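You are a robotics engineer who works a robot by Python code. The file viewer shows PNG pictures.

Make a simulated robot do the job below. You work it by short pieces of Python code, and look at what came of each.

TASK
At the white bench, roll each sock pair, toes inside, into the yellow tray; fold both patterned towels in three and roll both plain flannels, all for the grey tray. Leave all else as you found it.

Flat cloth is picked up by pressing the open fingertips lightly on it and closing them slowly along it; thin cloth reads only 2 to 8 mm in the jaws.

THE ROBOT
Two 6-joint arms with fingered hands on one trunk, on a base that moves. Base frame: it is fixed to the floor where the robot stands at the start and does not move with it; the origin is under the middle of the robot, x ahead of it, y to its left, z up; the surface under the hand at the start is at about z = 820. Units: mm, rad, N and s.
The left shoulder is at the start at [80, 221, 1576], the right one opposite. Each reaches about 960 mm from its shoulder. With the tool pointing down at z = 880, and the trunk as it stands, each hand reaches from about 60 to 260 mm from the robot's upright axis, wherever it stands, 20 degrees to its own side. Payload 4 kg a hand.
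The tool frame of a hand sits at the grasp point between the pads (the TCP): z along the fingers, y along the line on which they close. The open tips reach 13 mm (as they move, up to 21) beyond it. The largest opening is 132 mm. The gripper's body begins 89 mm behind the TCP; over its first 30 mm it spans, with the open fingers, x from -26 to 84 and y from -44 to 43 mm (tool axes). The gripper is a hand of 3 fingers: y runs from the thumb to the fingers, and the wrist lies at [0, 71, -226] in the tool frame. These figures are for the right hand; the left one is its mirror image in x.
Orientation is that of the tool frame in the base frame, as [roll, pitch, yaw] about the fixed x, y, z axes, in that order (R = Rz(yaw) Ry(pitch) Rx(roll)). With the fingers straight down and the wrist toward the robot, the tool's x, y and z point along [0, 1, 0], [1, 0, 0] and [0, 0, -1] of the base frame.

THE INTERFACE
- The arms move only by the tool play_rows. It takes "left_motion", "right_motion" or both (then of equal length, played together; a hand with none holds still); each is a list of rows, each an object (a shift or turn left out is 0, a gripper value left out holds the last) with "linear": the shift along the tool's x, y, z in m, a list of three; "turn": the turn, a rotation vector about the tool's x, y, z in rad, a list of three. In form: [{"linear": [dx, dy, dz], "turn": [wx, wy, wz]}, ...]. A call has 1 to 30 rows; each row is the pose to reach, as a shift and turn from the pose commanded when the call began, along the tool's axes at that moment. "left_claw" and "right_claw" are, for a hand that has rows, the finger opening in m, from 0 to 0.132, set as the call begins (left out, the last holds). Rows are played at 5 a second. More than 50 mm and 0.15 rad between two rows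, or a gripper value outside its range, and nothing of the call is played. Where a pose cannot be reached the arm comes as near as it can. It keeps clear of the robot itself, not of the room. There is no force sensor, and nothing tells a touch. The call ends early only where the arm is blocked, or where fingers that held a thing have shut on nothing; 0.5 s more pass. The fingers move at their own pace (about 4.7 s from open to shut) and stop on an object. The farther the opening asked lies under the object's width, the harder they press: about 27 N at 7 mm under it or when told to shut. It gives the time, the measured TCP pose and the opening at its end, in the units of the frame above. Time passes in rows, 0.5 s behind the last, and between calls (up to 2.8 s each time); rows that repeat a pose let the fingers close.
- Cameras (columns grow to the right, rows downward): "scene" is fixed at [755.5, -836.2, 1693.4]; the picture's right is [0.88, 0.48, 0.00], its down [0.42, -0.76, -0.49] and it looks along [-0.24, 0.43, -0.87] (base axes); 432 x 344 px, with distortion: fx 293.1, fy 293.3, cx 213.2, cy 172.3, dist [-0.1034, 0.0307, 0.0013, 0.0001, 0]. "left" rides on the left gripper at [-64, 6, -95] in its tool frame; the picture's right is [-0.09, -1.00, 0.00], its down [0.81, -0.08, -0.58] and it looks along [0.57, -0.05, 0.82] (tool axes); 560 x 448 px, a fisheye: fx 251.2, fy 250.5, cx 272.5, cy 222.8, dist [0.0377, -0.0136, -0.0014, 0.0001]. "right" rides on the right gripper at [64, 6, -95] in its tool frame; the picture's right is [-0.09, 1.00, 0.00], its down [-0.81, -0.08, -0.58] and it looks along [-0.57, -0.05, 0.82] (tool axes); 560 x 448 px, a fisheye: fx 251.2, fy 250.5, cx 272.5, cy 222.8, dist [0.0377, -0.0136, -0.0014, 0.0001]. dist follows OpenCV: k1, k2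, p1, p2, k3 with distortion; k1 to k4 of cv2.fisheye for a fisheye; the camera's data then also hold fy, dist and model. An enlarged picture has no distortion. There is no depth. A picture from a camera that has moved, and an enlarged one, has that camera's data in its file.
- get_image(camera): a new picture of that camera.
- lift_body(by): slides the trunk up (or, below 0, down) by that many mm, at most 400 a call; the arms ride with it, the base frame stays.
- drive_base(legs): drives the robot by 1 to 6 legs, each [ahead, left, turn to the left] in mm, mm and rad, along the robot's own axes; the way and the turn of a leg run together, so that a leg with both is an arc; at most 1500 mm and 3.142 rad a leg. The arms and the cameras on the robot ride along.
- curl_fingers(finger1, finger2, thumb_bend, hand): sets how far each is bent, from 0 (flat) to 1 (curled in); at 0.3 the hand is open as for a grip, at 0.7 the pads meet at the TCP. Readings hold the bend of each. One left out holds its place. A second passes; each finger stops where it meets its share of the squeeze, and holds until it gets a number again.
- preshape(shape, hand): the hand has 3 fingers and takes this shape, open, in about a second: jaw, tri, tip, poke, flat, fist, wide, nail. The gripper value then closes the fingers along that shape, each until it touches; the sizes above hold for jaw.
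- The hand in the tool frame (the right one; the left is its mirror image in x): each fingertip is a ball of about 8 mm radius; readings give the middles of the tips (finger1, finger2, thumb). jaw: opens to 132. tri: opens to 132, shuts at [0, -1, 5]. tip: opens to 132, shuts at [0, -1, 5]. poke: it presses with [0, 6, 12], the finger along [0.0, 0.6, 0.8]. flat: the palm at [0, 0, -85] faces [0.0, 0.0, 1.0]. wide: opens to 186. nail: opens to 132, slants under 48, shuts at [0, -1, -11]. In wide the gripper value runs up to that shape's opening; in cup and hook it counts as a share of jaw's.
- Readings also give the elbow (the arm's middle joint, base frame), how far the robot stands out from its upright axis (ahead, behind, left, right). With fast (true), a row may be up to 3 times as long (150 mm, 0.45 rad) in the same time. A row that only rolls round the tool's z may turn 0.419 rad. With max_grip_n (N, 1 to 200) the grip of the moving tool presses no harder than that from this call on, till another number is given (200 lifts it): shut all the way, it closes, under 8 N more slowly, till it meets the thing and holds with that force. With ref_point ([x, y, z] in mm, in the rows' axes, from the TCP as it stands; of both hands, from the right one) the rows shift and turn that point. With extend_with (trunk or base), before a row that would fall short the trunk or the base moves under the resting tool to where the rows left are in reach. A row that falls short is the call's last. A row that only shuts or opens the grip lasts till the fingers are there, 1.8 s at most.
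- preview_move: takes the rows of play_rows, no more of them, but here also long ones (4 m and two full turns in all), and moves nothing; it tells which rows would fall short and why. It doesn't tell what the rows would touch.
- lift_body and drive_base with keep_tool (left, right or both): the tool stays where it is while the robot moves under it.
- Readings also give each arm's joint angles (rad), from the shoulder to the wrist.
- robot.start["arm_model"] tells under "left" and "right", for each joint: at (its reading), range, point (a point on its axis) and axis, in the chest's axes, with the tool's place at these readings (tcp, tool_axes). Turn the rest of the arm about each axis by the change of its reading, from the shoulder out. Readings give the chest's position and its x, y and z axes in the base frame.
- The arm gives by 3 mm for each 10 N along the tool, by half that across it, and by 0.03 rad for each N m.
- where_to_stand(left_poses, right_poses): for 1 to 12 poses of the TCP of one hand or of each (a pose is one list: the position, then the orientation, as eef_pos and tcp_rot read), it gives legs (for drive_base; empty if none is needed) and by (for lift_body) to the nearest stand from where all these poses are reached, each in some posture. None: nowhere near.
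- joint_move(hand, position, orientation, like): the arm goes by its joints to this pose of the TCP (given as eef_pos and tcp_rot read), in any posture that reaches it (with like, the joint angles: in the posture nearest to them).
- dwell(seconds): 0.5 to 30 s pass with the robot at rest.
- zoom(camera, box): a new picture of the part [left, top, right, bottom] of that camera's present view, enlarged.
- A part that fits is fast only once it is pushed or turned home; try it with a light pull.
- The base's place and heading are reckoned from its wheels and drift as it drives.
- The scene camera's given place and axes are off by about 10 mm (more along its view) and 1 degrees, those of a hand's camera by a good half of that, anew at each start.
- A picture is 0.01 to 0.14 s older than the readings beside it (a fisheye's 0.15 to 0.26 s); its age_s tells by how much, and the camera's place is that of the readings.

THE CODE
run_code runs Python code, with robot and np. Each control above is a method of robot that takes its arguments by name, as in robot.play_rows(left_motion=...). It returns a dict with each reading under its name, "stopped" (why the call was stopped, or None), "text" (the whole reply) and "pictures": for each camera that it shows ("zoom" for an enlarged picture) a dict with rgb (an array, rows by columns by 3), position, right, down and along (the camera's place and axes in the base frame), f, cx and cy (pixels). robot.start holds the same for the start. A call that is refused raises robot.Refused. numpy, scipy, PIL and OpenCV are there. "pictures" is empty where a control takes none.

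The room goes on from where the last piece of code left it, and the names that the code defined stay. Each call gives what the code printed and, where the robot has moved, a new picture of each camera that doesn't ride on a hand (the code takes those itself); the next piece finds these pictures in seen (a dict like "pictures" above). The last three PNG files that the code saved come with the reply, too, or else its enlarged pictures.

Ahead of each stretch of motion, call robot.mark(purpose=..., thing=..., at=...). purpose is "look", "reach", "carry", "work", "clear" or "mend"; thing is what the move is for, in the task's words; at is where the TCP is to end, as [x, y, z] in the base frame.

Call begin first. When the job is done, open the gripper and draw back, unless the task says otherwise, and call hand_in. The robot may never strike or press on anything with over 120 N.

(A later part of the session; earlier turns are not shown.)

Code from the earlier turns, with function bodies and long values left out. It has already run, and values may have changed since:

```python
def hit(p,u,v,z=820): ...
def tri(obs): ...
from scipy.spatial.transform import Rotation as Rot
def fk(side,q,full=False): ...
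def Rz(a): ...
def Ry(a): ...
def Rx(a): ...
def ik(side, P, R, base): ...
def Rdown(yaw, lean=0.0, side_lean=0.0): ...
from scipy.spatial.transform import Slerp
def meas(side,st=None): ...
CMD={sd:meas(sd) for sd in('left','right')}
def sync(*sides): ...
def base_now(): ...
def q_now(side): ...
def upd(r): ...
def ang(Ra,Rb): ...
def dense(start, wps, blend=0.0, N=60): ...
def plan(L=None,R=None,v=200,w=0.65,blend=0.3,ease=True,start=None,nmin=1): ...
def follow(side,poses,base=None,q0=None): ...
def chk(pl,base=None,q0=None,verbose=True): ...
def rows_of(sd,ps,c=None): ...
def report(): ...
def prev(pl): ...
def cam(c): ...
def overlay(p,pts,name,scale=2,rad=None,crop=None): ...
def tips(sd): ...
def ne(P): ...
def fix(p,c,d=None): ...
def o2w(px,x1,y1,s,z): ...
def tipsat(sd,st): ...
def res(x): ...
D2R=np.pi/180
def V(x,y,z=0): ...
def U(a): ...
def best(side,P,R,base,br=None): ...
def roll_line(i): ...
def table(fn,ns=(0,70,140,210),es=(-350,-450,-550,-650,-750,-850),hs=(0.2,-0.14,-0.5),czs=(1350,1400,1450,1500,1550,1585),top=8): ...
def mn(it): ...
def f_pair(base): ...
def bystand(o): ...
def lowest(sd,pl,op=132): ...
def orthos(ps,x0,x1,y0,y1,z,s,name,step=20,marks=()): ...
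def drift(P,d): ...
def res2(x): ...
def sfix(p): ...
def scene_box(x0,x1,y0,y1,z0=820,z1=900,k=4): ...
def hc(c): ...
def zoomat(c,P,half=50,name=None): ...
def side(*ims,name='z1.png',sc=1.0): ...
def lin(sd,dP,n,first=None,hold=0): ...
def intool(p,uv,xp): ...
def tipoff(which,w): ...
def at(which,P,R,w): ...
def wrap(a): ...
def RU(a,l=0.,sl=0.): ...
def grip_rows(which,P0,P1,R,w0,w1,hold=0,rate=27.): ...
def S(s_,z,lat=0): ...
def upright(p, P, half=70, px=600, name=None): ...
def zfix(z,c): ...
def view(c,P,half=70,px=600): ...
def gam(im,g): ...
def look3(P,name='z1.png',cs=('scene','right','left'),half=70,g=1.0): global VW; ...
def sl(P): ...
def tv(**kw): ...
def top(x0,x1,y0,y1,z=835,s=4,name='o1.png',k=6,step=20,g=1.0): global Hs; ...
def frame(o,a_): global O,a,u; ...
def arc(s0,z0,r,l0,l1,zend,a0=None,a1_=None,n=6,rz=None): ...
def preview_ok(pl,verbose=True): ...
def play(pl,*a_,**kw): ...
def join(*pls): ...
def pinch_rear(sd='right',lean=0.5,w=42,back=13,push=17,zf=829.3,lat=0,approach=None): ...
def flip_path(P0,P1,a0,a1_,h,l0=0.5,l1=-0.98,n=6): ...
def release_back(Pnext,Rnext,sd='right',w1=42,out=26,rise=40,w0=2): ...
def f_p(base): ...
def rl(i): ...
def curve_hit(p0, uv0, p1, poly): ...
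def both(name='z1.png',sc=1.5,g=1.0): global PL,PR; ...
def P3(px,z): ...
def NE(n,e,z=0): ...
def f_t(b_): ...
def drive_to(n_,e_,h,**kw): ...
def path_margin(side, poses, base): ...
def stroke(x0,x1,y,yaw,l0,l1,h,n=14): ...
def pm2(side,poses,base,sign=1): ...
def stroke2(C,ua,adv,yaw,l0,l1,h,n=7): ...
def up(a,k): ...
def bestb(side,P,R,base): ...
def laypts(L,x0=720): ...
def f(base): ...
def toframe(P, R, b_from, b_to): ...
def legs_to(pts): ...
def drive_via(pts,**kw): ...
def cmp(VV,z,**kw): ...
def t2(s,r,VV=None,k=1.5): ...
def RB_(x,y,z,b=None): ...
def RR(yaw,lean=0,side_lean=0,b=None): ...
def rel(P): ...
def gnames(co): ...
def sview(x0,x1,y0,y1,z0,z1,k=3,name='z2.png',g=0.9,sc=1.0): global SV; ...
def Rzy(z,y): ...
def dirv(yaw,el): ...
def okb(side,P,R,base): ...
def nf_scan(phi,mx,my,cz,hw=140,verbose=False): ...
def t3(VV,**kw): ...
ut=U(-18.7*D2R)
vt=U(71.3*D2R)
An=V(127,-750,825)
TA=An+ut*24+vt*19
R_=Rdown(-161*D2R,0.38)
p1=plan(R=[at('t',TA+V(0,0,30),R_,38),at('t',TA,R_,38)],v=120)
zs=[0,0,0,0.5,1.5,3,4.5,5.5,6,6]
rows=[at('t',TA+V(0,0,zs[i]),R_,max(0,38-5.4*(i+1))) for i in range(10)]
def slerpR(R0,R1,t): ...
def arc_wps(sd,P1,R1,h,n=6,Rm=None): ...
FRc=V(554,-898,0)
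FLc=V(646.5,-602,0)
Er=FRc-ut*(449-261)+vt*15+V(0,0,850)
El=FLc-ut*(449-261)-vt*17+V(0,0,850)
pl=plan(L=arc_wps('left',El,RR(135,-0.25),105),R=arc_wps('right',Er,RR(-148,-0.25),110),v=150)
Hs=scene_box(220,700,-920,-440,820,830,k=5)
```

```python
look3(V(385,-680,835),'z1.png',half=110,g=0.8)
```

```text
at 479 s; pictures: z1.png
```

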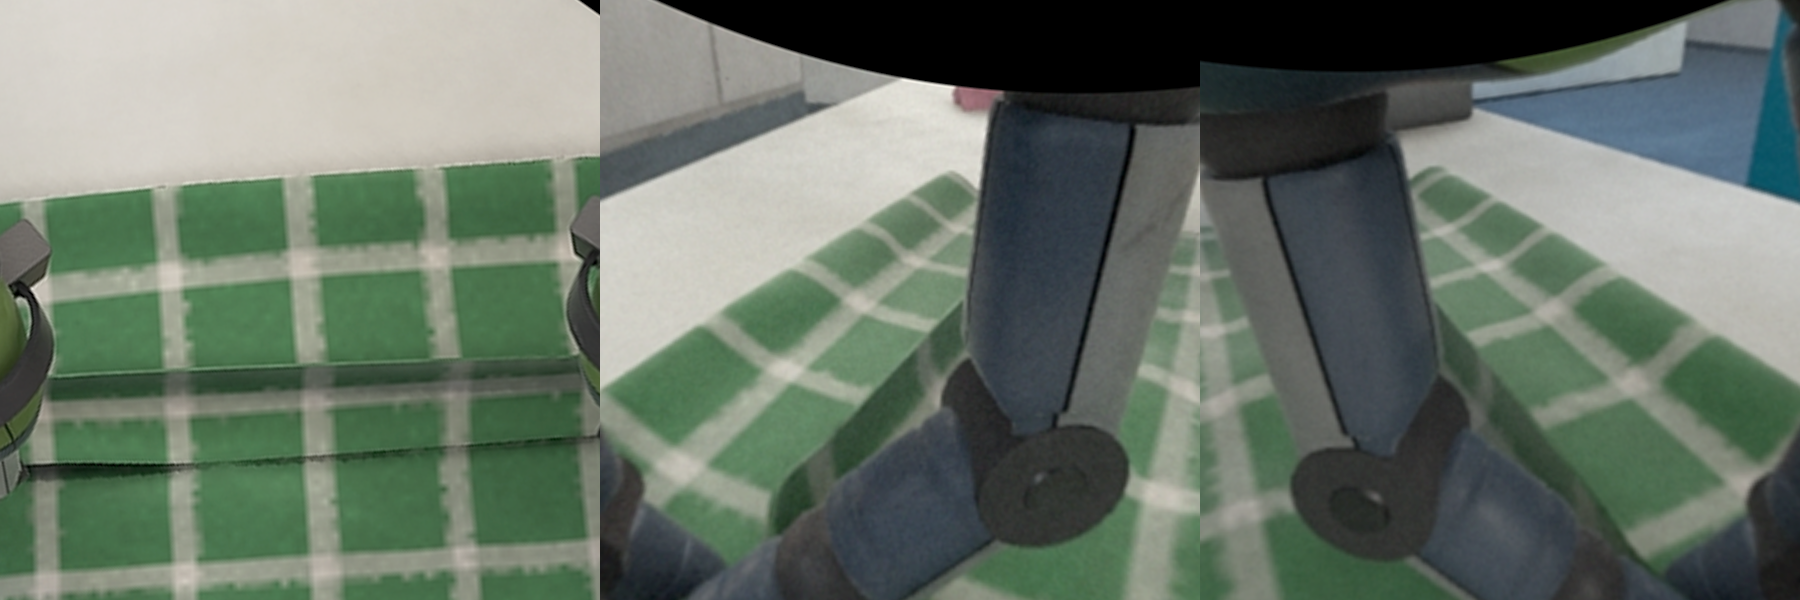

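```python
report()
FLc=V(643.5,-603.5,0); FRc=V(553.5,-898.5,0)
def fp(pos,h): return (FLc-ut*pos-vt*18+V(0,0,827+h), FRc-ut*pos+vt*15+V(0,0,827+h))
pts=[(210,95,-0.25),(285,132,-0.2),(368,108,-0.1),(275,68,-0.4),(178,24,-0.45)]
wl=[(fp(p_,h_)[0],RR(135,l)) for p_,h_,l in pts]; wr=[(fp(p_,h_)[1],RR(-147,l)) for p_,h_,l in pts]
print(np.linalg.norm(wl[-1][0]-wr[-1][0]))
p1=plan(L=wl[:3],R=wr[:3],v=170); p2=plan(L=wl[3:],R=wr[3:],v=140,start={'left':wl[2],'right':wr[2]}); pl=join(p1,p2); chk(pl)
robot.mark(purpose='mend',thing='green checked towel: lay the first third over again without the Z',at=[float(v) for v in (wl[-1][0]+wr[-1][0])/2])
play(pl)
Hs=scene_box(220,700,-920,-440,820,830,k=5)
orthos([Hs],220,700,-920,-440,z=823,s=2.2,name='o1.png',step=20,marks=[meas('left')[0],meas('right')[0]]); both(g=0.8)
```

```text
left [ 463.1 -558.8  850.2] err [ 0.1 -1.   0.2] 0.003 w 0.0 q [-0.23  0.32  1.16  0.26 -1.1   2.52] |  right [ 381.  -823.4  849.9] err [ 0.3  0.1 -0.1] 0.004 w 0.0 q [-0.08  0.19  1.34  0.22 -1.13  2.62] | t 470.4
275.4403287977378
left rows 20 min margin 0.35 at 14 [-0.3   0.14  1.52  0.15 -1.39  2.65] end [-0.28  0.51  0.86  0.13 -1.15  2.6 ] max dq 0.17 elbow zmin 1123
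right rows 20 min margin 0.27 at 13 [-0.16 -0.06  1.79  0.15 -1.39  2.73] end [-0.12  0.35  1.1   0.12 -1.23  2.66] max dq 0.14 elbow zmin 1123
  left [ 468.9 -564.5  851.3] err [-0.2 -1.   0.3] 0.005 w 0.0 q [-0.28  0.5   0.88  0.13 -1.17  2.6 ] |  right [ 390.2 -827.8  851.3] err [ 0.5 -0.6  0.3] 0.006 w 0.0 q [-0.12  0.35  1.11  0.11 -1.24  2.67] | t 484.4
at 484 s; pictures: scene, o1.png, z1.png
```

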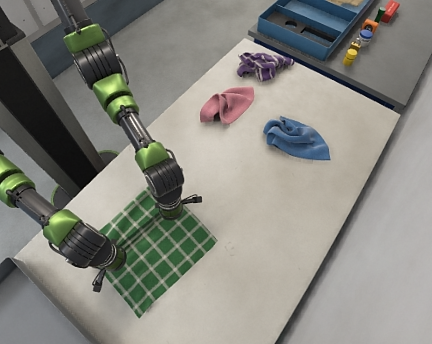

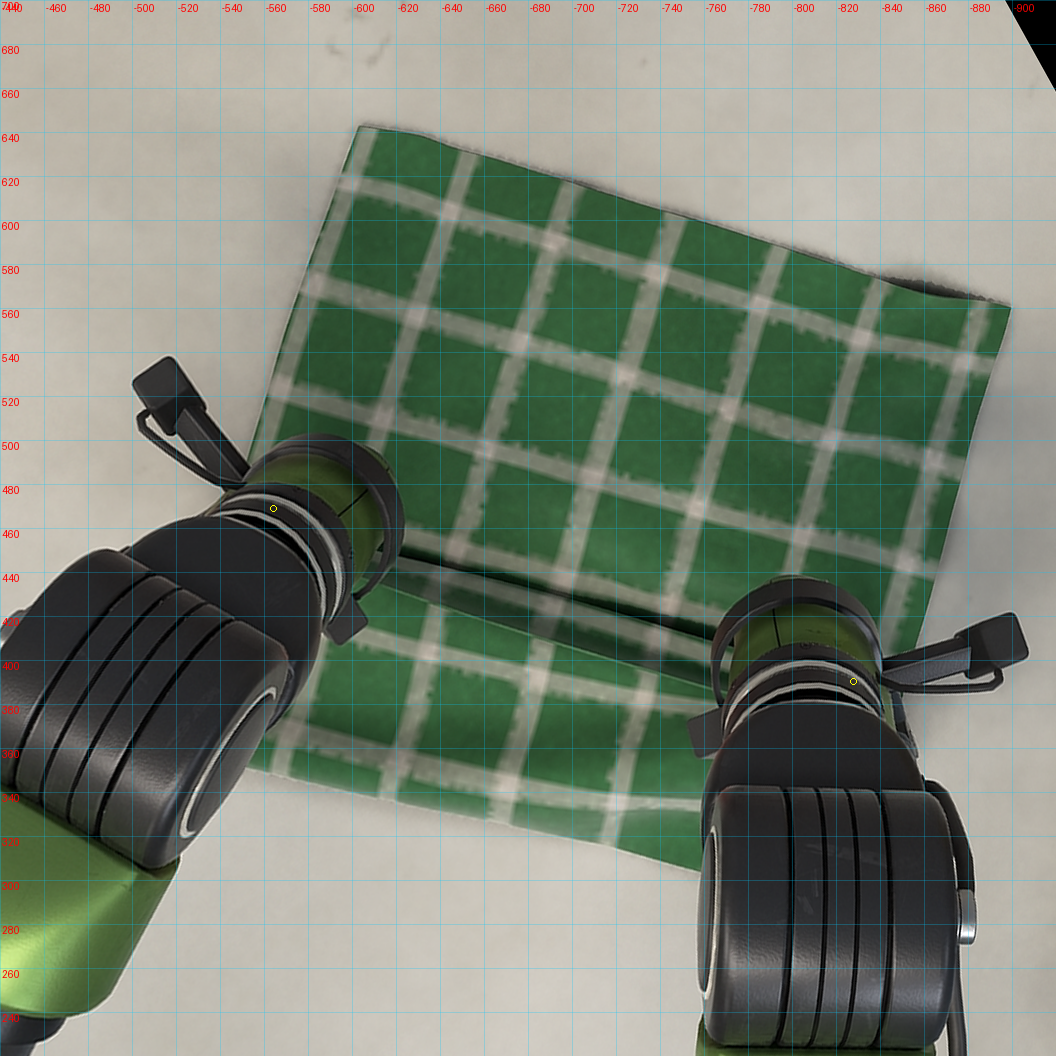

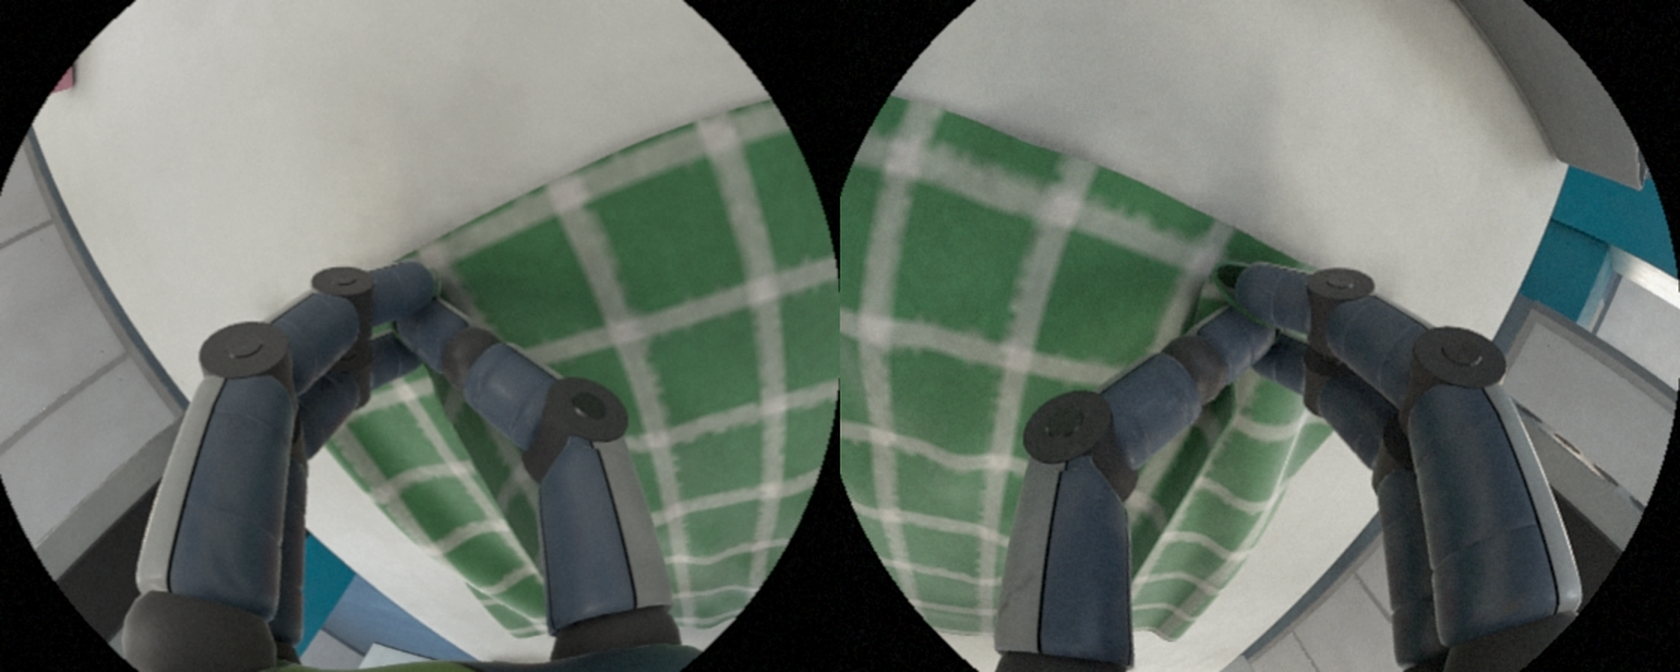

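```python
robot.mark(purpose='clear',thing='green checked towel: let go of the first fold',at=[float(v) for v in (CMD['left'][0]+CMD['right'][0])/2+V(0,0,80)])
p0={}
for sd in('left','right'):
    P,R_=CMD[sd]; F=P+R_@tipoff('f',0)
    p0[sd]=[at('f',F+ut*dx+V(0,0,dz),R_,min(34,5.4*(i+1))) for i,(dx,dz) in enumerate([(3,0),(6,2),(9,8),(12,18),(14,32)])]
st={sd:p0[sd][-1] for sd in p0}
bg=(*NE(60,-572)[:2],-0.285)
wl=[(RB_(622,137,925),RR(150,0.0))]; wr=[(RB_(622,-137,925),RR(-150,0.0))]
pl=join(p0,plan(L=wl,R=wr,start=st,v=150)); chk(pl); play(pl,lc=34,rc=34)
Hs=scene_box(220,700,-920,-440,820,830,k=5)
orthos([Hs],220,700,-920,-440,z=823,s=2.2,name='o1.png',step=20); both(g=0.8)
```

```text
left rows 12 min margin 0.34 at 11 [-0.1   0.27  1.42  0.31 -1.05  2.66] end [-0.1   0.27  1.42  0.31 -1.05  2.66] max dq 0.15 elbow zmin 1149
right rows 12 min margin 0.34 at 4 [-0.12  0.42  1.08  0.11 -1.28  2.67] end [-0.1   0.27  1.42  0.31 -1.06  2.65] max dq 0.08 elbow zmin 1149
  left [ 519.7 -530.8  925.2] err [ 0.3 -0.3  0.2] 0.003 w 34.8 q [-0.1   0.26  1.43  0.31 -1.06  2.65] |  right [ 467.3 -800.1  924.5] err [ 0.2 -0.6 -0.5] 0.005 w 36.0 q [-0.1   0.26  1.43  0.3  -1.05  2.66] | t 487.3
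at 487 s; pictures: scene, o1.png, z1.png
```

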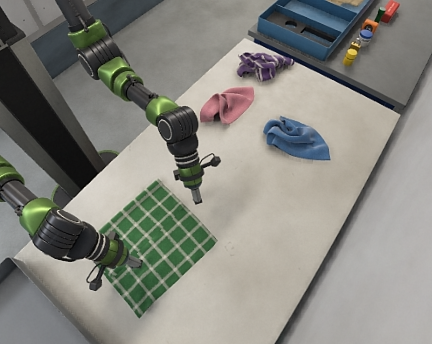

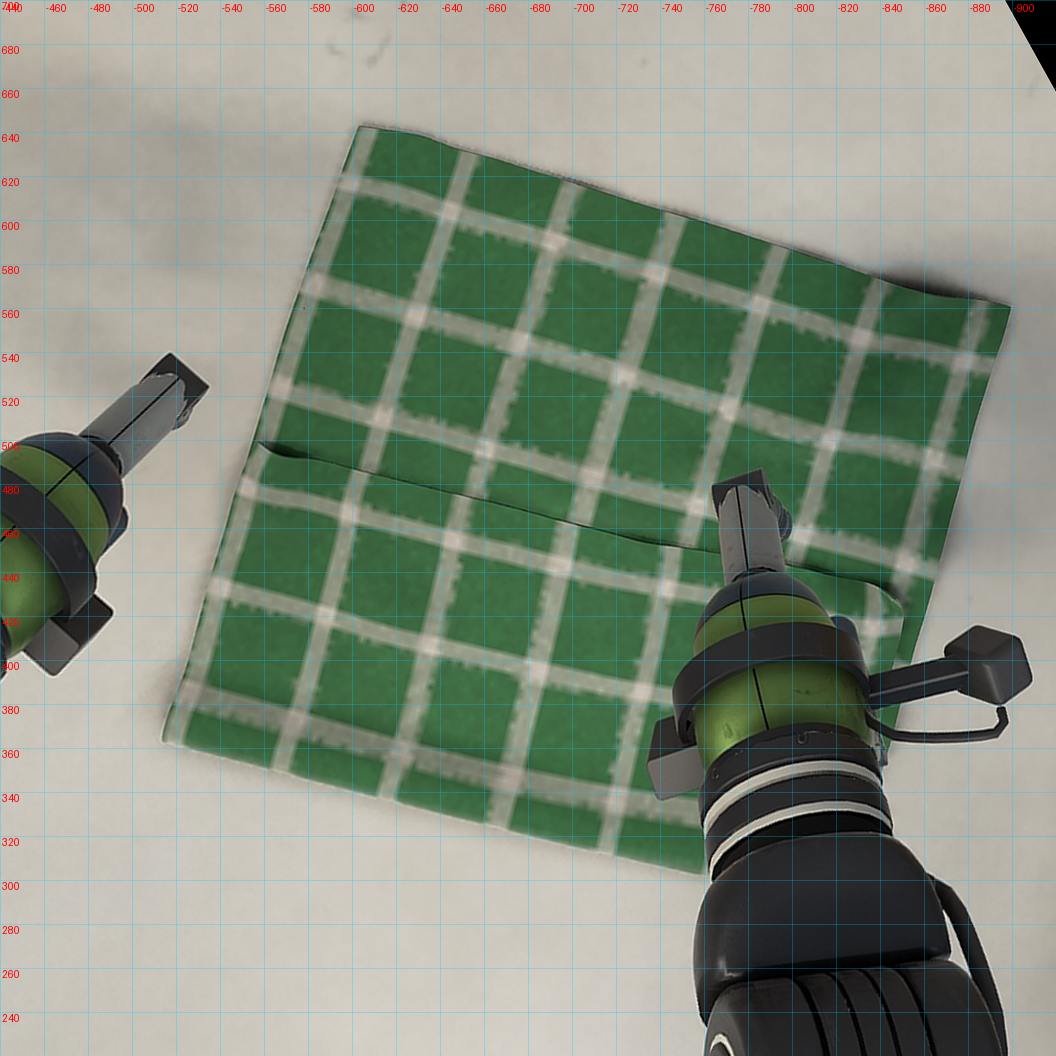

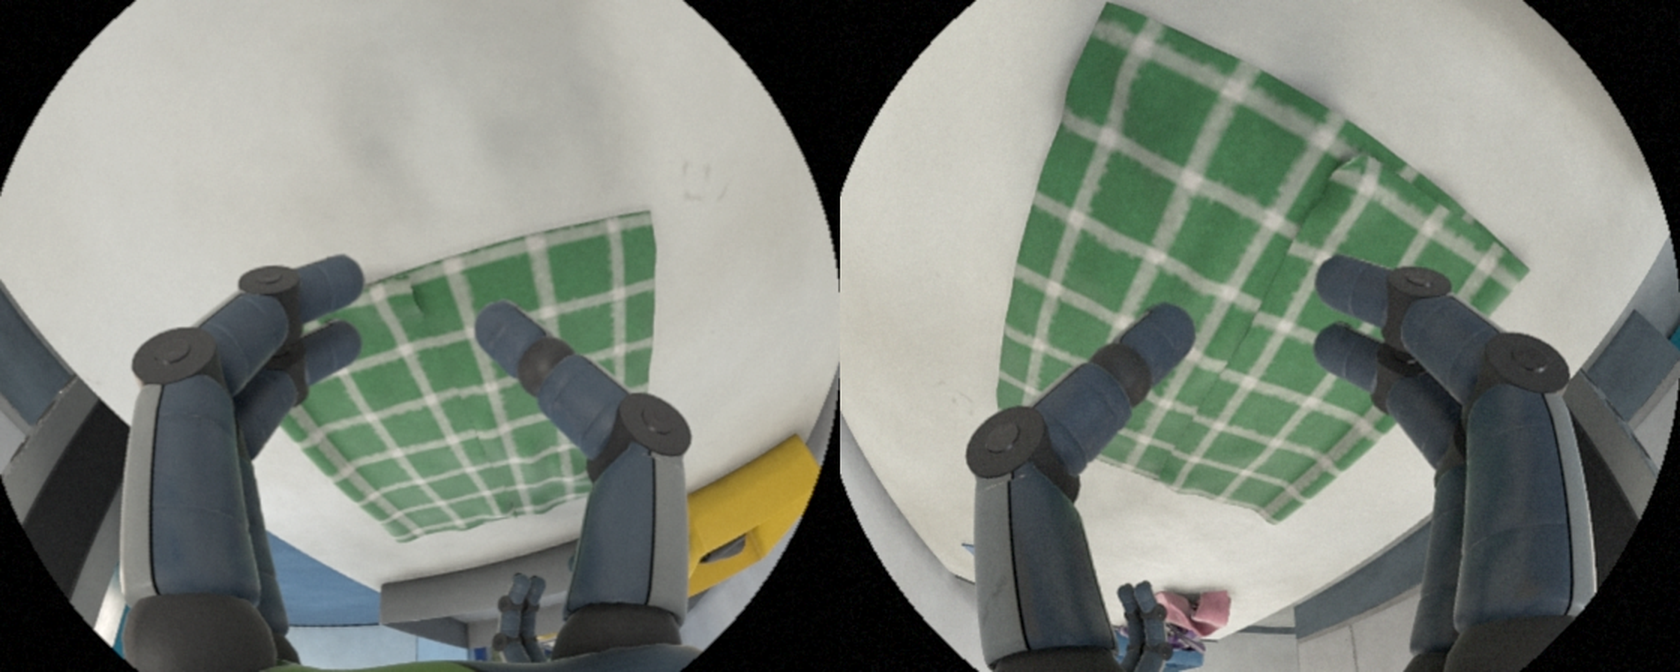

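```python
robot.mark(purpose='reach',thing='green checked towel, far corners',at=[580.,-745.,925.])
drive_via([(62,-572,-0.28)]); report()
Hs=scene_box(220,700,-920,-440,820,830,k=5)
orthos([Hs,hc('left'),hc('right')],250,680,-930,-480,z=822,s=1.45,name='o1.png',step=20,marks=[meas('left')[0],meas('right')[0]])
look3(V(630,-610,822),'z1.png',half=50,g=0.85); VA=dict(VW); look3(V(552,-885,822),'z2.png',half=50,g=0.85); VB=dict(VW)
```

```text
drive None [-12.8, -576.6, -0.281] [  68. -573.] 489.4
  left [ 618.6 -616.1  925.6] err [0. 0. 0.] 0.000 w 34.8 q [-0.1   0.26  1.43  0.31 -1.06  2.65] |  right [ 543.2 -879.8  925.4] err [0. 0. 0.] 0.000 w 36.0 q [-0.1   0.26  1.43  0.3  -1.05  2.66] | t 489.4
at 489 s; pictures: scene, o1.png, z1.png, z2.png
```

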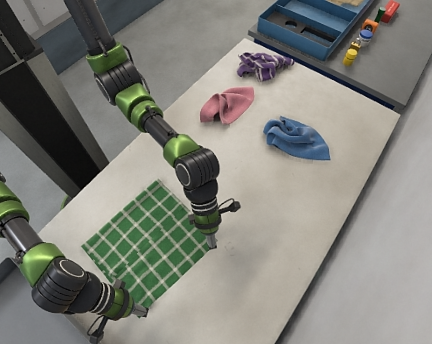

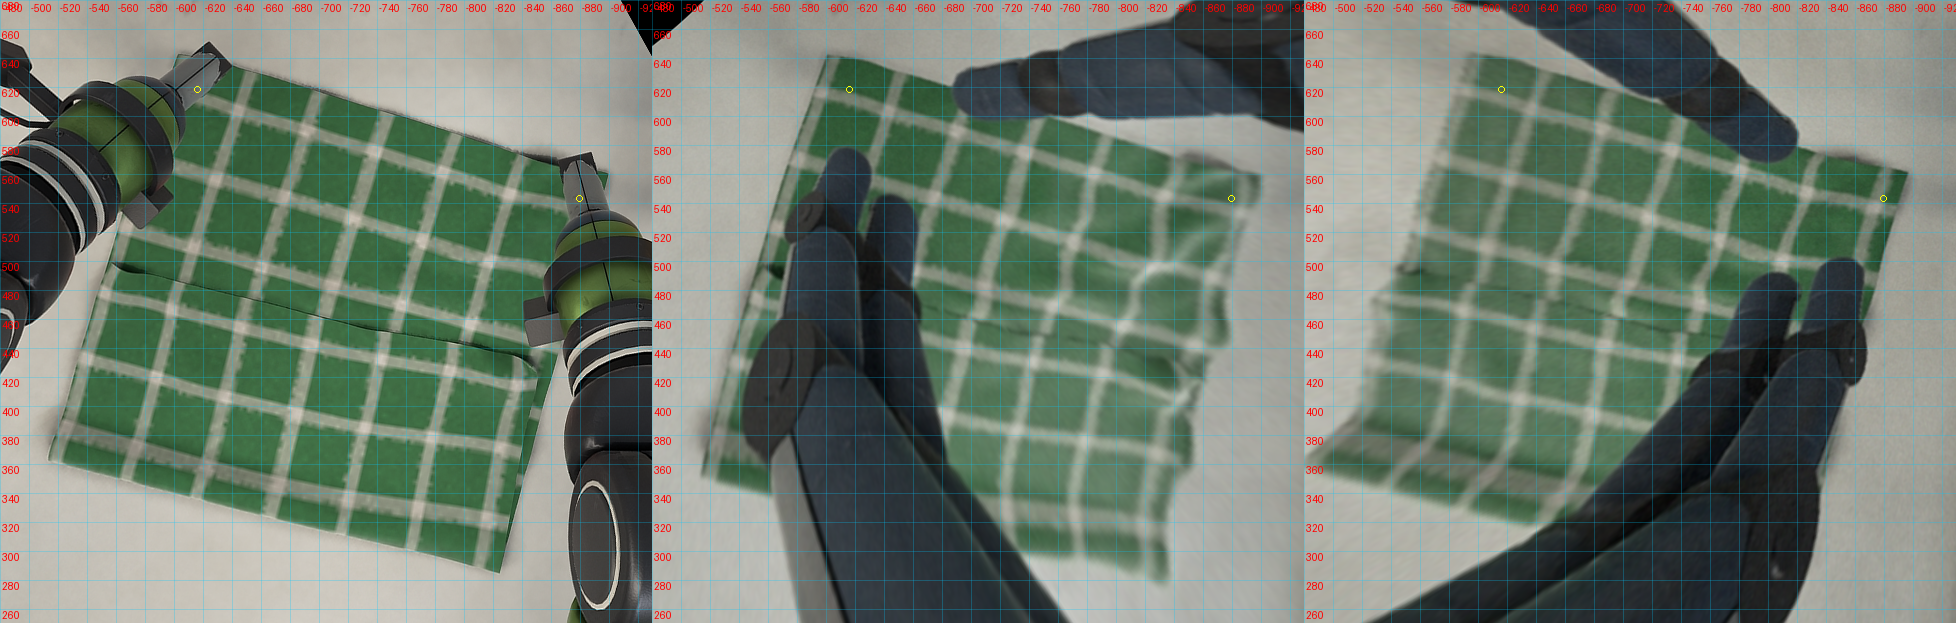

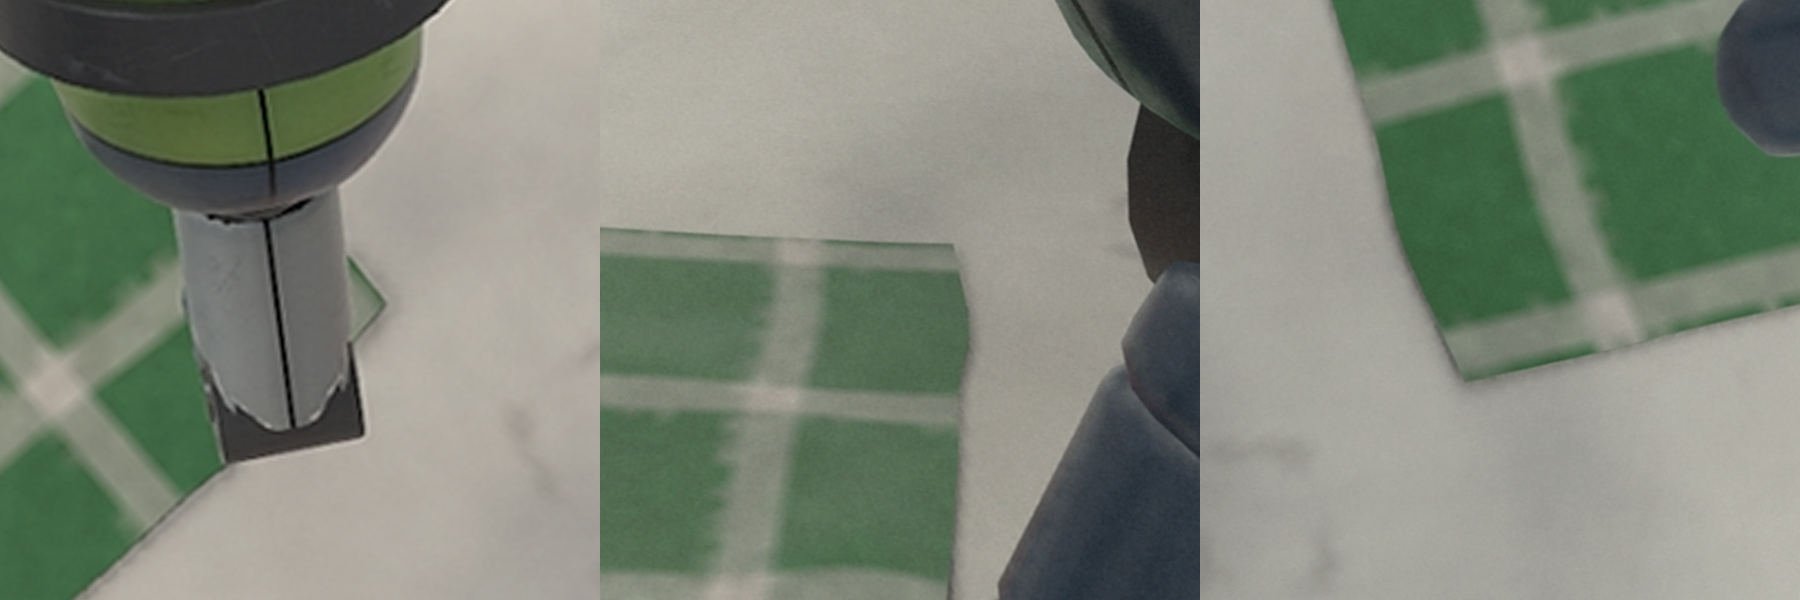

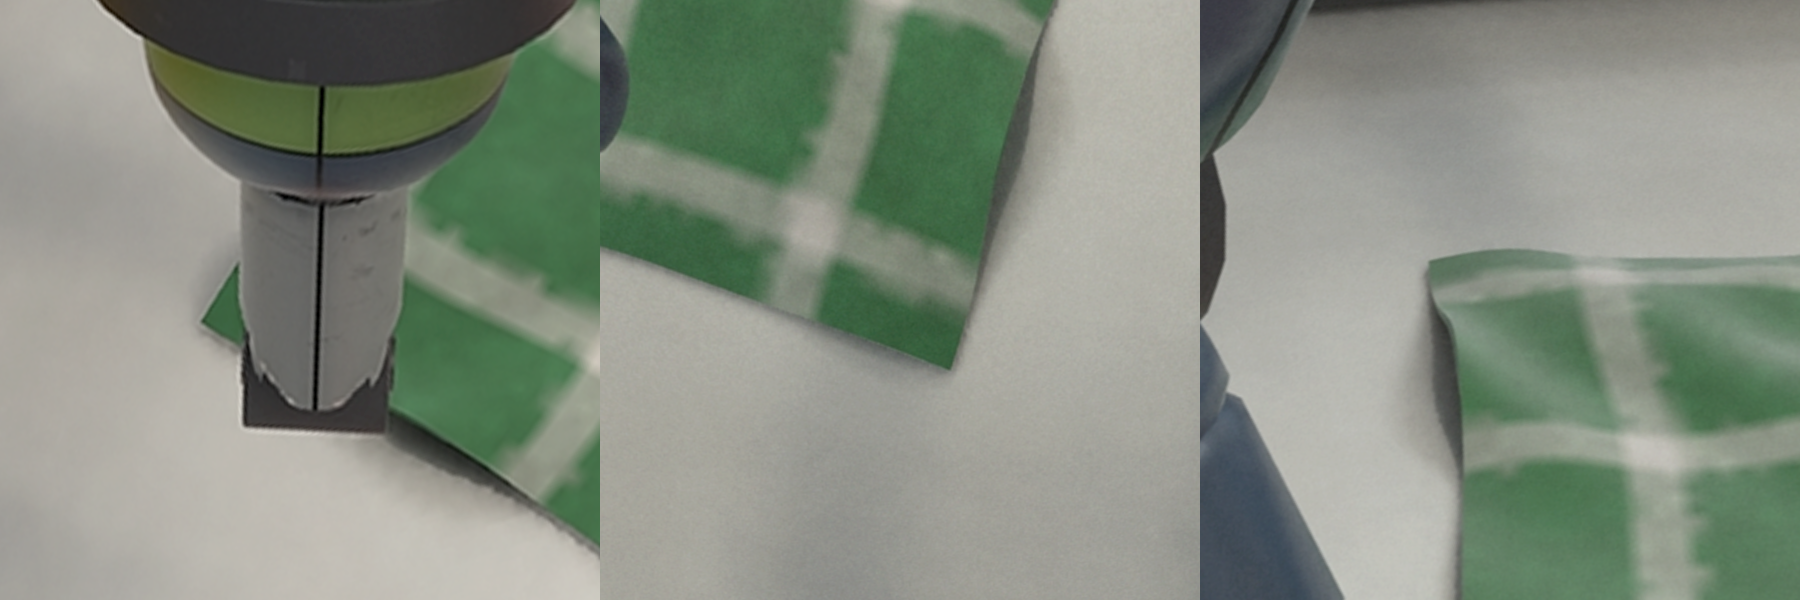

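```python
FLc=cmp(VA,822,scene=(385,305),right=(953,245),left=(1465,381)); FRc=cmp(VB,823,scene=(202,322),right=(951,370),left=(1429,262))
FLc=hit(VA['left'],1465%600,381,822); FRc=hit(VB['right'],951%600,370,823); FLc[2]=FRc[2]=0
vt=(FLc-FRc)/np.linalg.norm(FLc-FRc); ut=V(vt[1],-vt[0]); au=np.arctan2(ut[1],ut[0]); print(au/D2R,np.linalg.norm(FLc-FRc))
CL=FLc-ut*28-vt*21+V(0,0,833.4); CR=FRc-ut*28+vt*21+V(0,0,833.4)
Rl=Rdown(au+157*D2R); Rr=Rdown(au-157*D2R)
pl=plan(L=[(CL+V(0,0,30),Rl),(CL,Rl)],R=[(CR+V(0,0,30),Rr),(CR,Rr)],v=110); chk(pl)
robot.mark(purpose='reach',thing='green checked towel, far corners',at=[float(v) for v in CL])
play(pl,lc=30,rc=30)
play({'left':[(CL,Rl)]*7,'right':[(CR,Rr)]*7},lc=0,rc=0)
v1=view('left',CL,45); v2=view('right',CL,50); v3=view('right',CR,45); v4=view('left',CR,50); side(*[gam(v['rgb'],0.8)[::,::] for v in(v1,v2,v3)],name='z2.png')
```

```text
scene [ 642.6 -603.3  822. ]
   right [ 643.3 -593.4  822. ]
   left [ 642.3 -601.6  822. ]
   hands [ 642.1 -600.7  826. ] [0.6 0.6]
   all [ 642.3 -602.2  825.7] [2.1 1.5 1.2]
   scene [ 560.6 -899.4  823. ]
   right [ 561.1 -896.7  823. ]
   left [ 560.  -899.1  823. ]
   hands [ 560.8 -896.9  824.3] [0.2 0.2]
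   all [ 560.8 -898.   824.2] [1.3 1.  0.6]
-15.384496351496546 306.0923699619771
left rows 7 min margin 0.23 at 4 [-0.13  0.26  1.21  0.23 -0.8   2.77] end [-0.13  0.27  1.15  0.25 -0.75  2.76] max dq 0.07 elbow zmin 1147
right rows 7 min margin 0.25 at 4 [-0.13  0.27  1.19  0.25 -0.8   2.75] end [-0.13  0.28  1.13  0.26 -0.75  2.73] max dq 0.07 elbow zmin 1148
  left [ 610.7 -614.8  835.3] err [ 1.  -0.4  1.9] 0.006 w 30.7 q [-0.13  0.26  1.16  0.24 -0.76  2.75] |  right [ 540.7 -869.   835.4] err [1. 0. 2.] 0.002 w 30.5 q [-0.14  0.28  1.14  0.26 -0.76  2.74] | t 491.4
  left [ 611.2 -616.   835.3] err [ 1.5 -1.6  1.9] 0.004 w 0.0 q [-0.13  0.26  1.16  0.24 -0.76  2.76] |  right [ 541.1 -868.5  835.6] err [1.4 0.5 2.2] 0.004 w 0.0 q [-0.14  0.28  1.14  0.26 -0.76  2.74] | t 495.0
at 495 s; pictures: scene, z2.png
```

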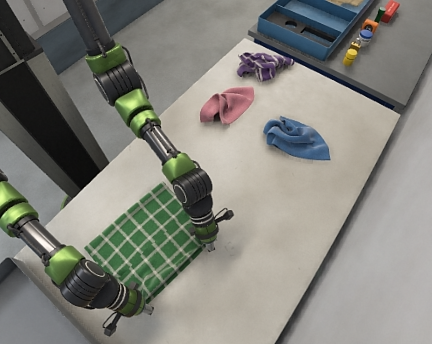

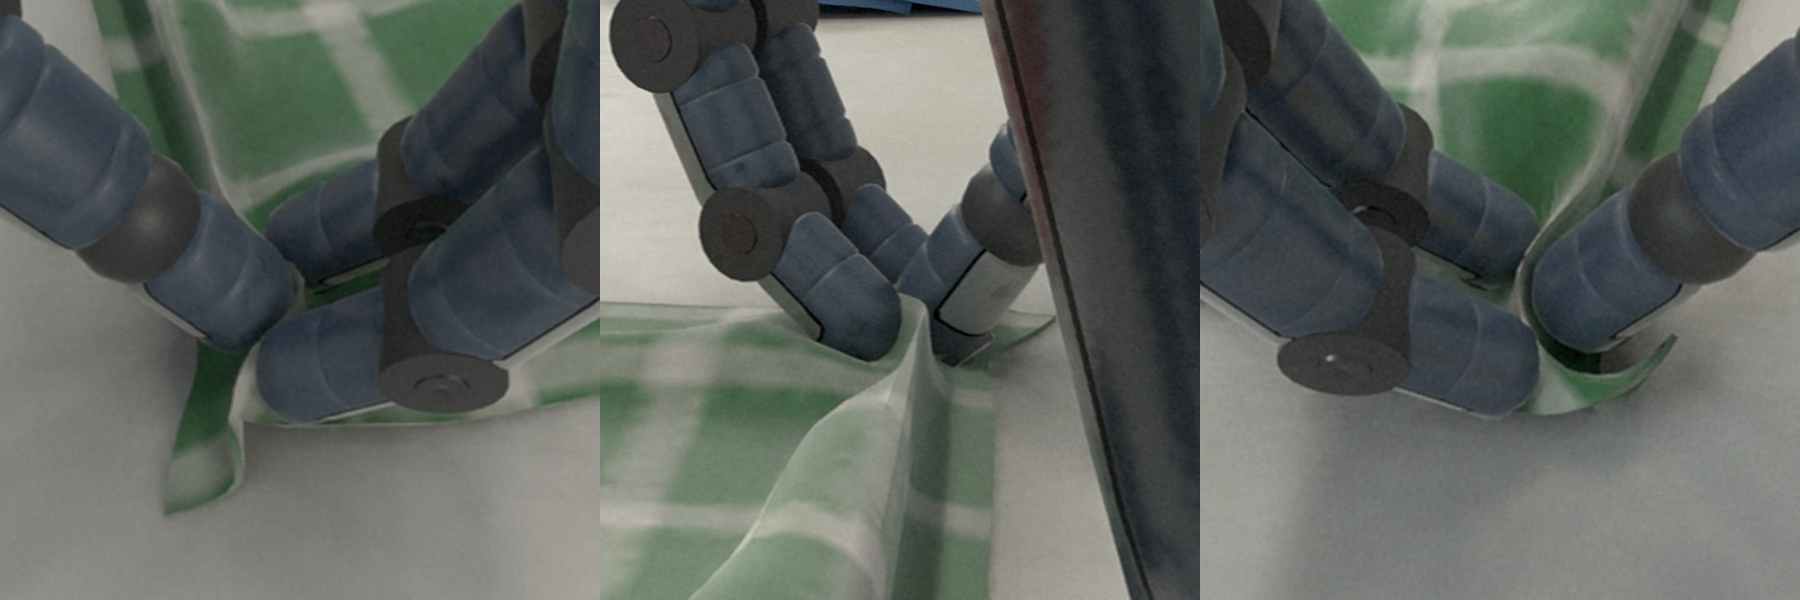

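```python
def fp2(pos,h,dl=0): return (FLc-ut*(pos+dl)-vt*21+V(0,0,827+h), FRc-ut*(pos-dl)+vt*21+V(0,0,827+h))
pts=[(42,45,0.0,155,0),(85,88,0.15,150,1),(140,104,0.3,146,2),(200,74,0.45,143,3),(246,31,0.5,142,3)]
wl=[(fp2(p_,h_,d_)[0],Rdown(au+y_*D2R,l)) for p_,h_,l,y_,d_ in pts]; wr=[(fp2(p_,h_,d_)[1],Rdown(au-y_*D2R,l)) for p_,h_,l,y_,d_ in pts]
pl=plan(L=wl,R=wr,v=140); chk(pl)
robot.mark(purpose='work',thing='green checked towel: fold the last third over',at=[float(v) for v in (wl[-1][0]+wr[-1][0])/2])
play(pl)
Hs=scene_box(220,700,-920,-440,820,830,k=5)
orthos([Hs],220,620,-920,-440,z=828,s=2.4,name='o1.png',step=20,marks=[meas('left')[0],meas('right')[0]]); both(g=0.8)
```

```text
left rows 13 min margin 0.25 at 0 [-0.13  0.26  1.17  0.25 -0.77  2.76] end [ 0.08 -0.49  1.79  1.32 -0.7   1.58] max dq 0.19 elbow zmin 1123
right rows 13 min margin 0.27 at 1 [-0.13  0.25  1.24  0.26 -0.83  2.73] end [ 0.1  -0.46  1.77  1.3  -0.74  1.59] max dq 0.19 elbow zmin 1123
  left [ 396.6 -556.2  858. ] err [-0.  -0.4  0. ] 0.003 w 0.0 q [ 0.09 -0.49  1.79  1.32 -0.71  1.58] |  right [ 332.2 -812.   857.8] err [-0.2 -0.  -0.2] 0.003 w 0.0 q [ 0.08 -0.46  1.77  1.3  -0.73  1.59] | t 498.2
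at 498 s; pictures: scene, o1.png, z1.png
```

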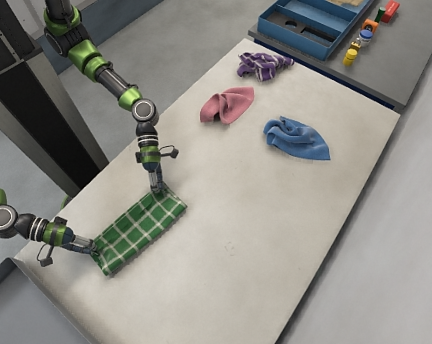

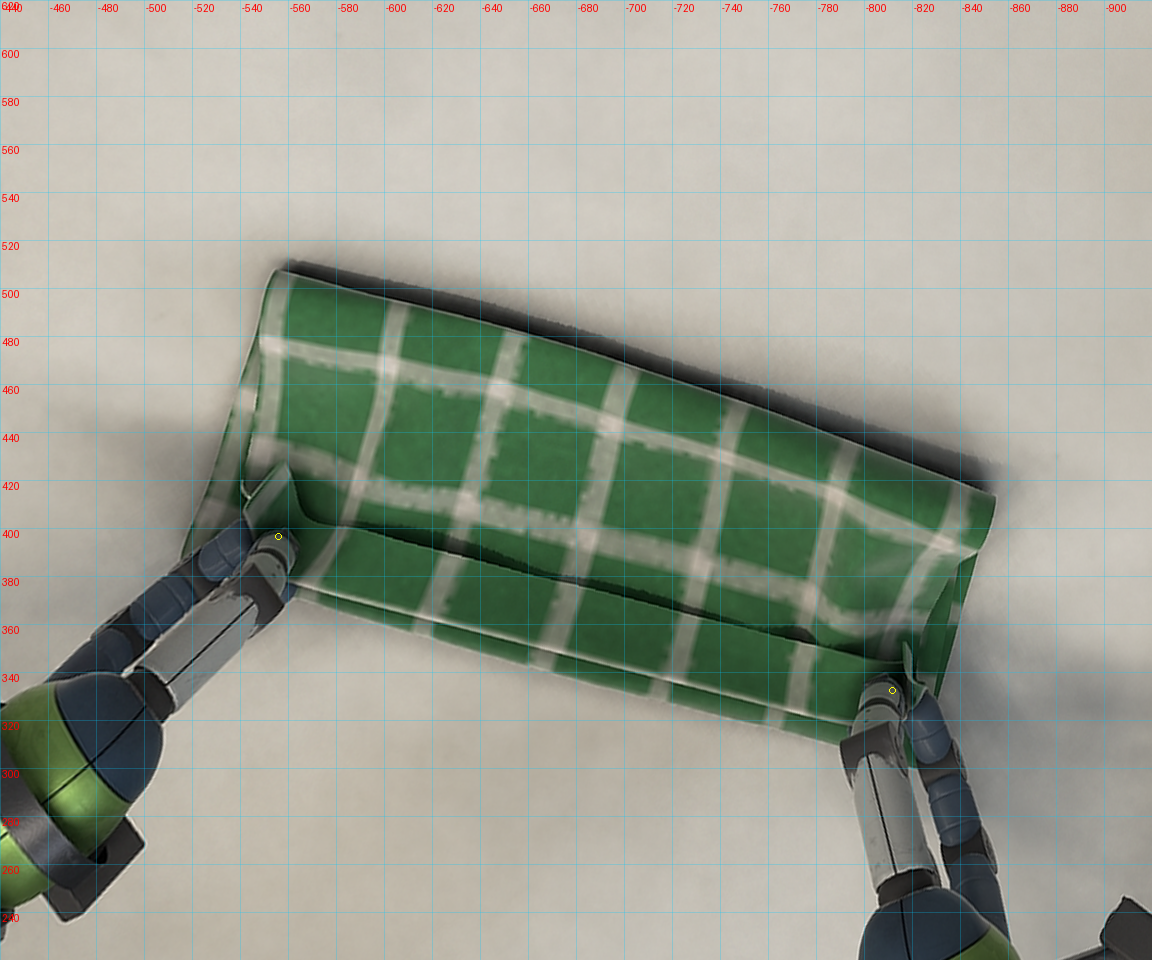

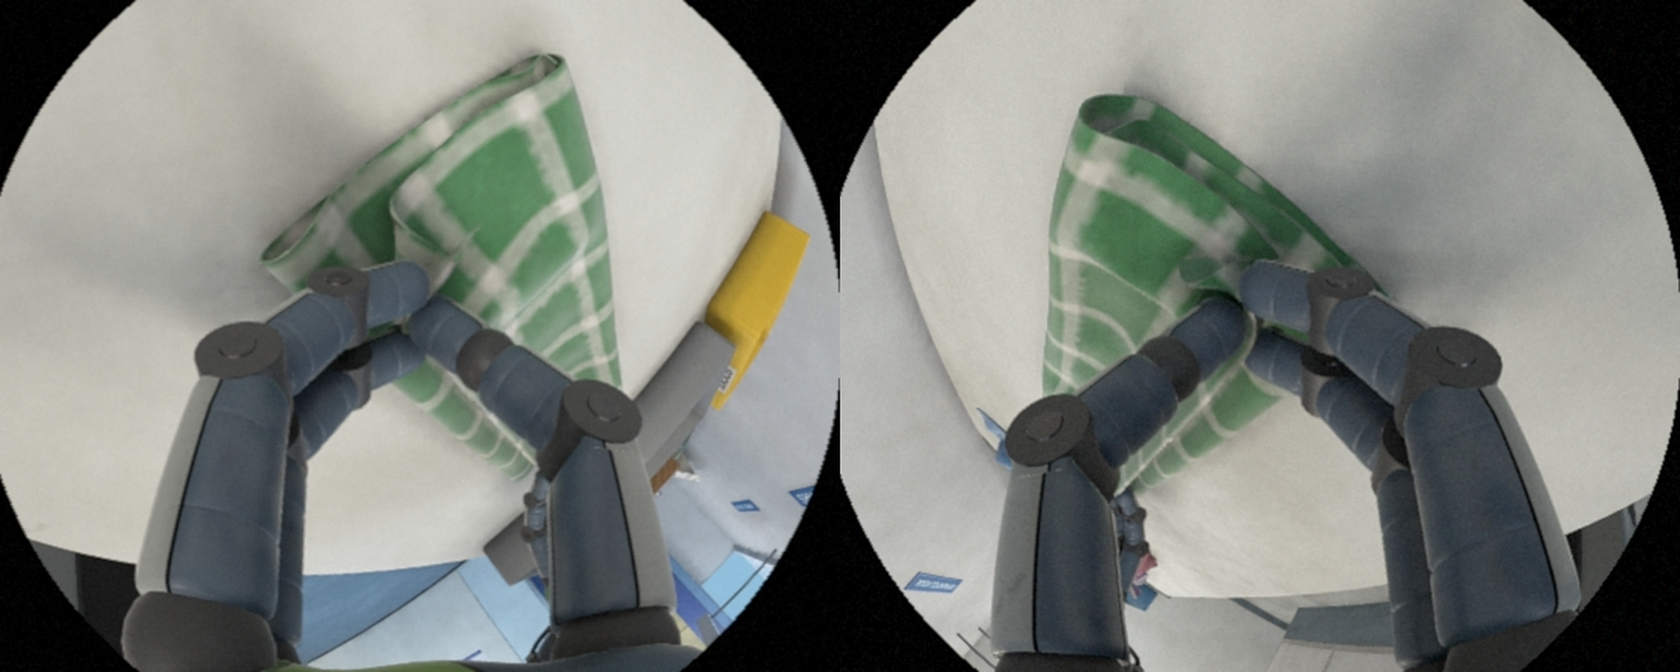

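```python
robot.mark(purpose='clear',thing='green checked towel: let go of the second fold',at=[float(v) for v in (CMD['left'][0]+CMD['right'][0])/2+V(0,0,55)])
p0={}
for sd in('left','right'):
    P,R_=CMD[sd]; T_=P+R_@tipoff('t',0)
    p0[sd]=[at('t',T_+ut*dx+V(0,0,dz),R_,min(48,5.4*(i+1))) for i,(dx,dz) in enumerate([(0,1),(2,4),(5,10),(7,20),(7,34),(4,46)])]
st={sd:p0[sd][-1] for sd in p0}
wl=[(FLc-ut*280-vt*45+V(0,0,905),Rdown(au+148*D2R,0.35))]; wr=[(FRc-ut*274+vt*45+V(0,0,905),Rdown(au-148*D2R,0.35))]
pl=join(p0,plan(L=wl,R=wr,start=st,v=120)); chk(pl); play(pl,lc=48,rc=48)
Hs=scene_box(220,700,-920,-440,820,830,k=5)
orthos([Hs],220,620,-920,-440,z=828,s=2.4,name='o1.png',step=20); both(g=0.8)
```

```text
left rows 10 min margin 0.52 at 9 [-0.24 -0.58  2.05  0.57 -0.51  2.48] end [-0.24 -0.58  2.05  0.57 -0.51  2.48] max dq 0.34 elbow zmin 1151
right rows 10 min margin 0.53 at 9 [-0.2  -0.55  2.04  0.64 -0.56  2.39] end [-0.2  -0.55  2.04  0.64 -0.56  2.39] max dq 0.30 elbow zmin 1147
  left [ 360.4 -571.4  905.1] err [ 0.  -0.7  0.1] 0.003 w 49.2 q [-0.23 -0.59  2.05  0.59 -0.51  2.46] |  right [ 309.  -780.9  905.1] err [ 0.2 -0.3  0.1] 0.004 w 47.0 q [-0.21 -0.56  2.04  0.63 -0.55  2.4 ] | t 500.8
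at 501 s; pictures: scene, o1.png, z1.png
```

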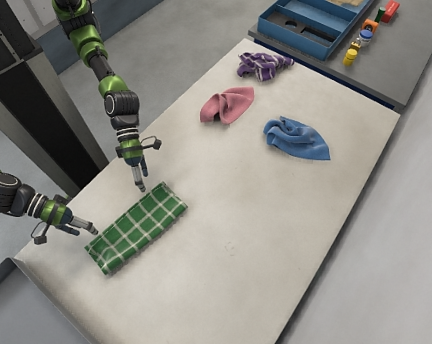

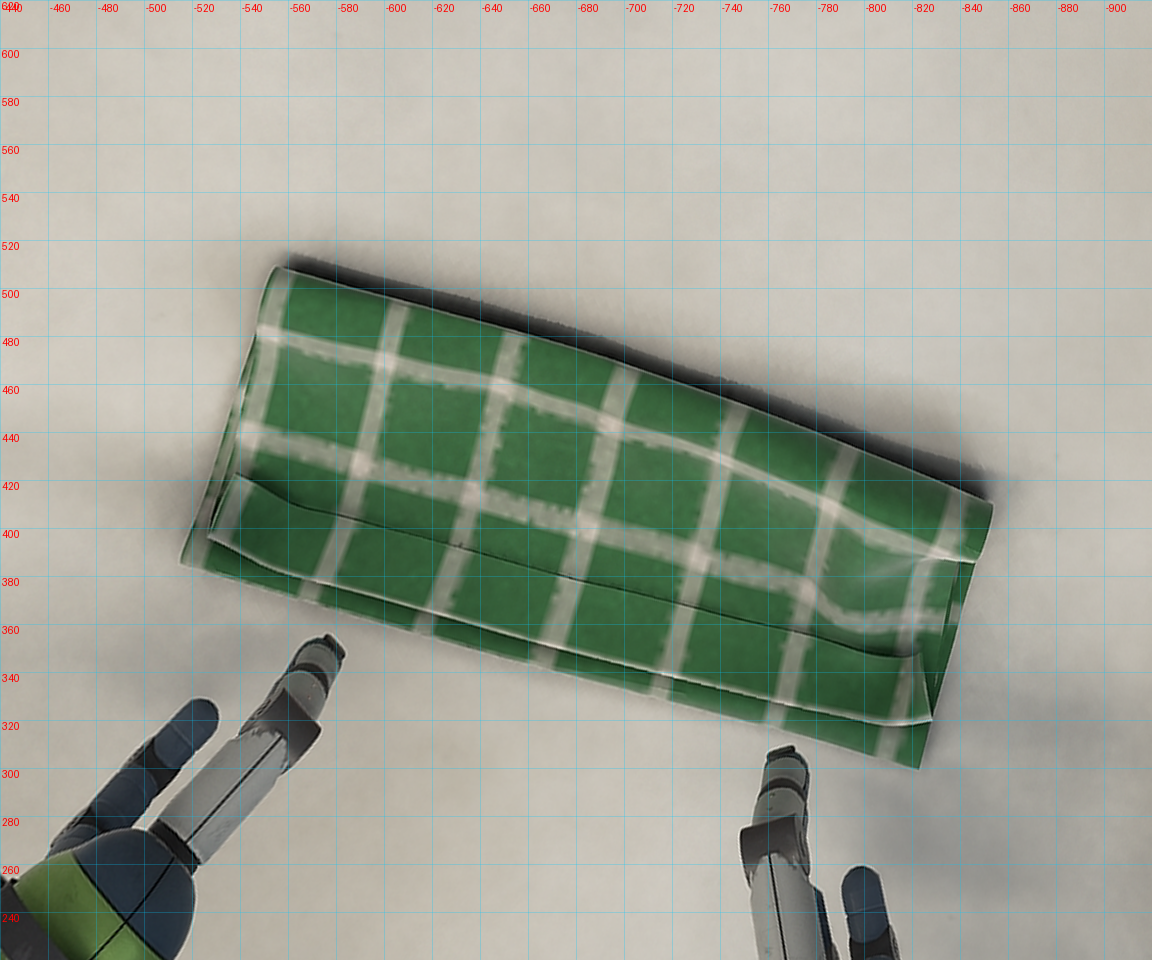

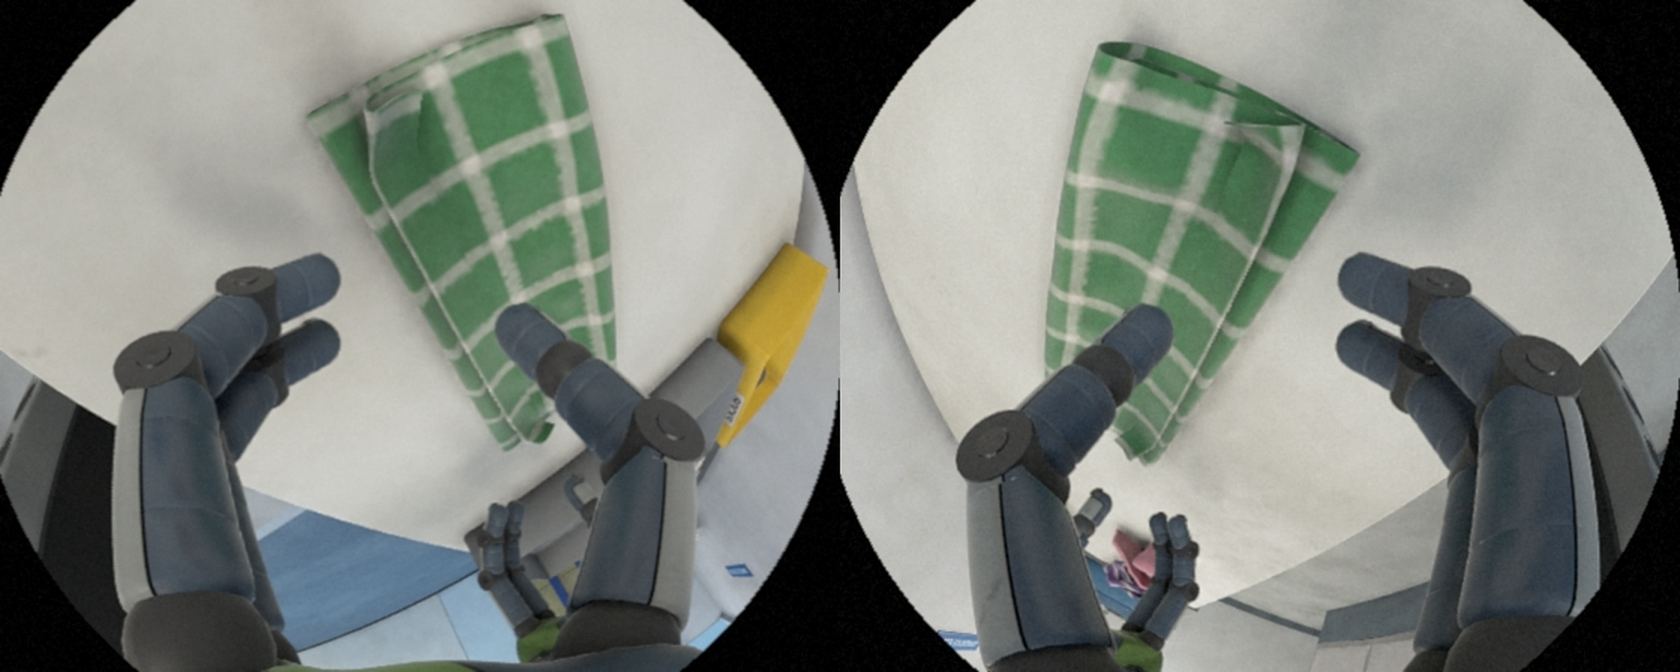

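```python
look3(V(410,-548,840),'z1.png',half=55,g=0.8); VA=dict(VW); look3(V(338,-808,840),'z2.png',half=55,g=0.8); VB=dict(VW)
```

```text
at 501 s; pictures: z1.png, z2.png
```

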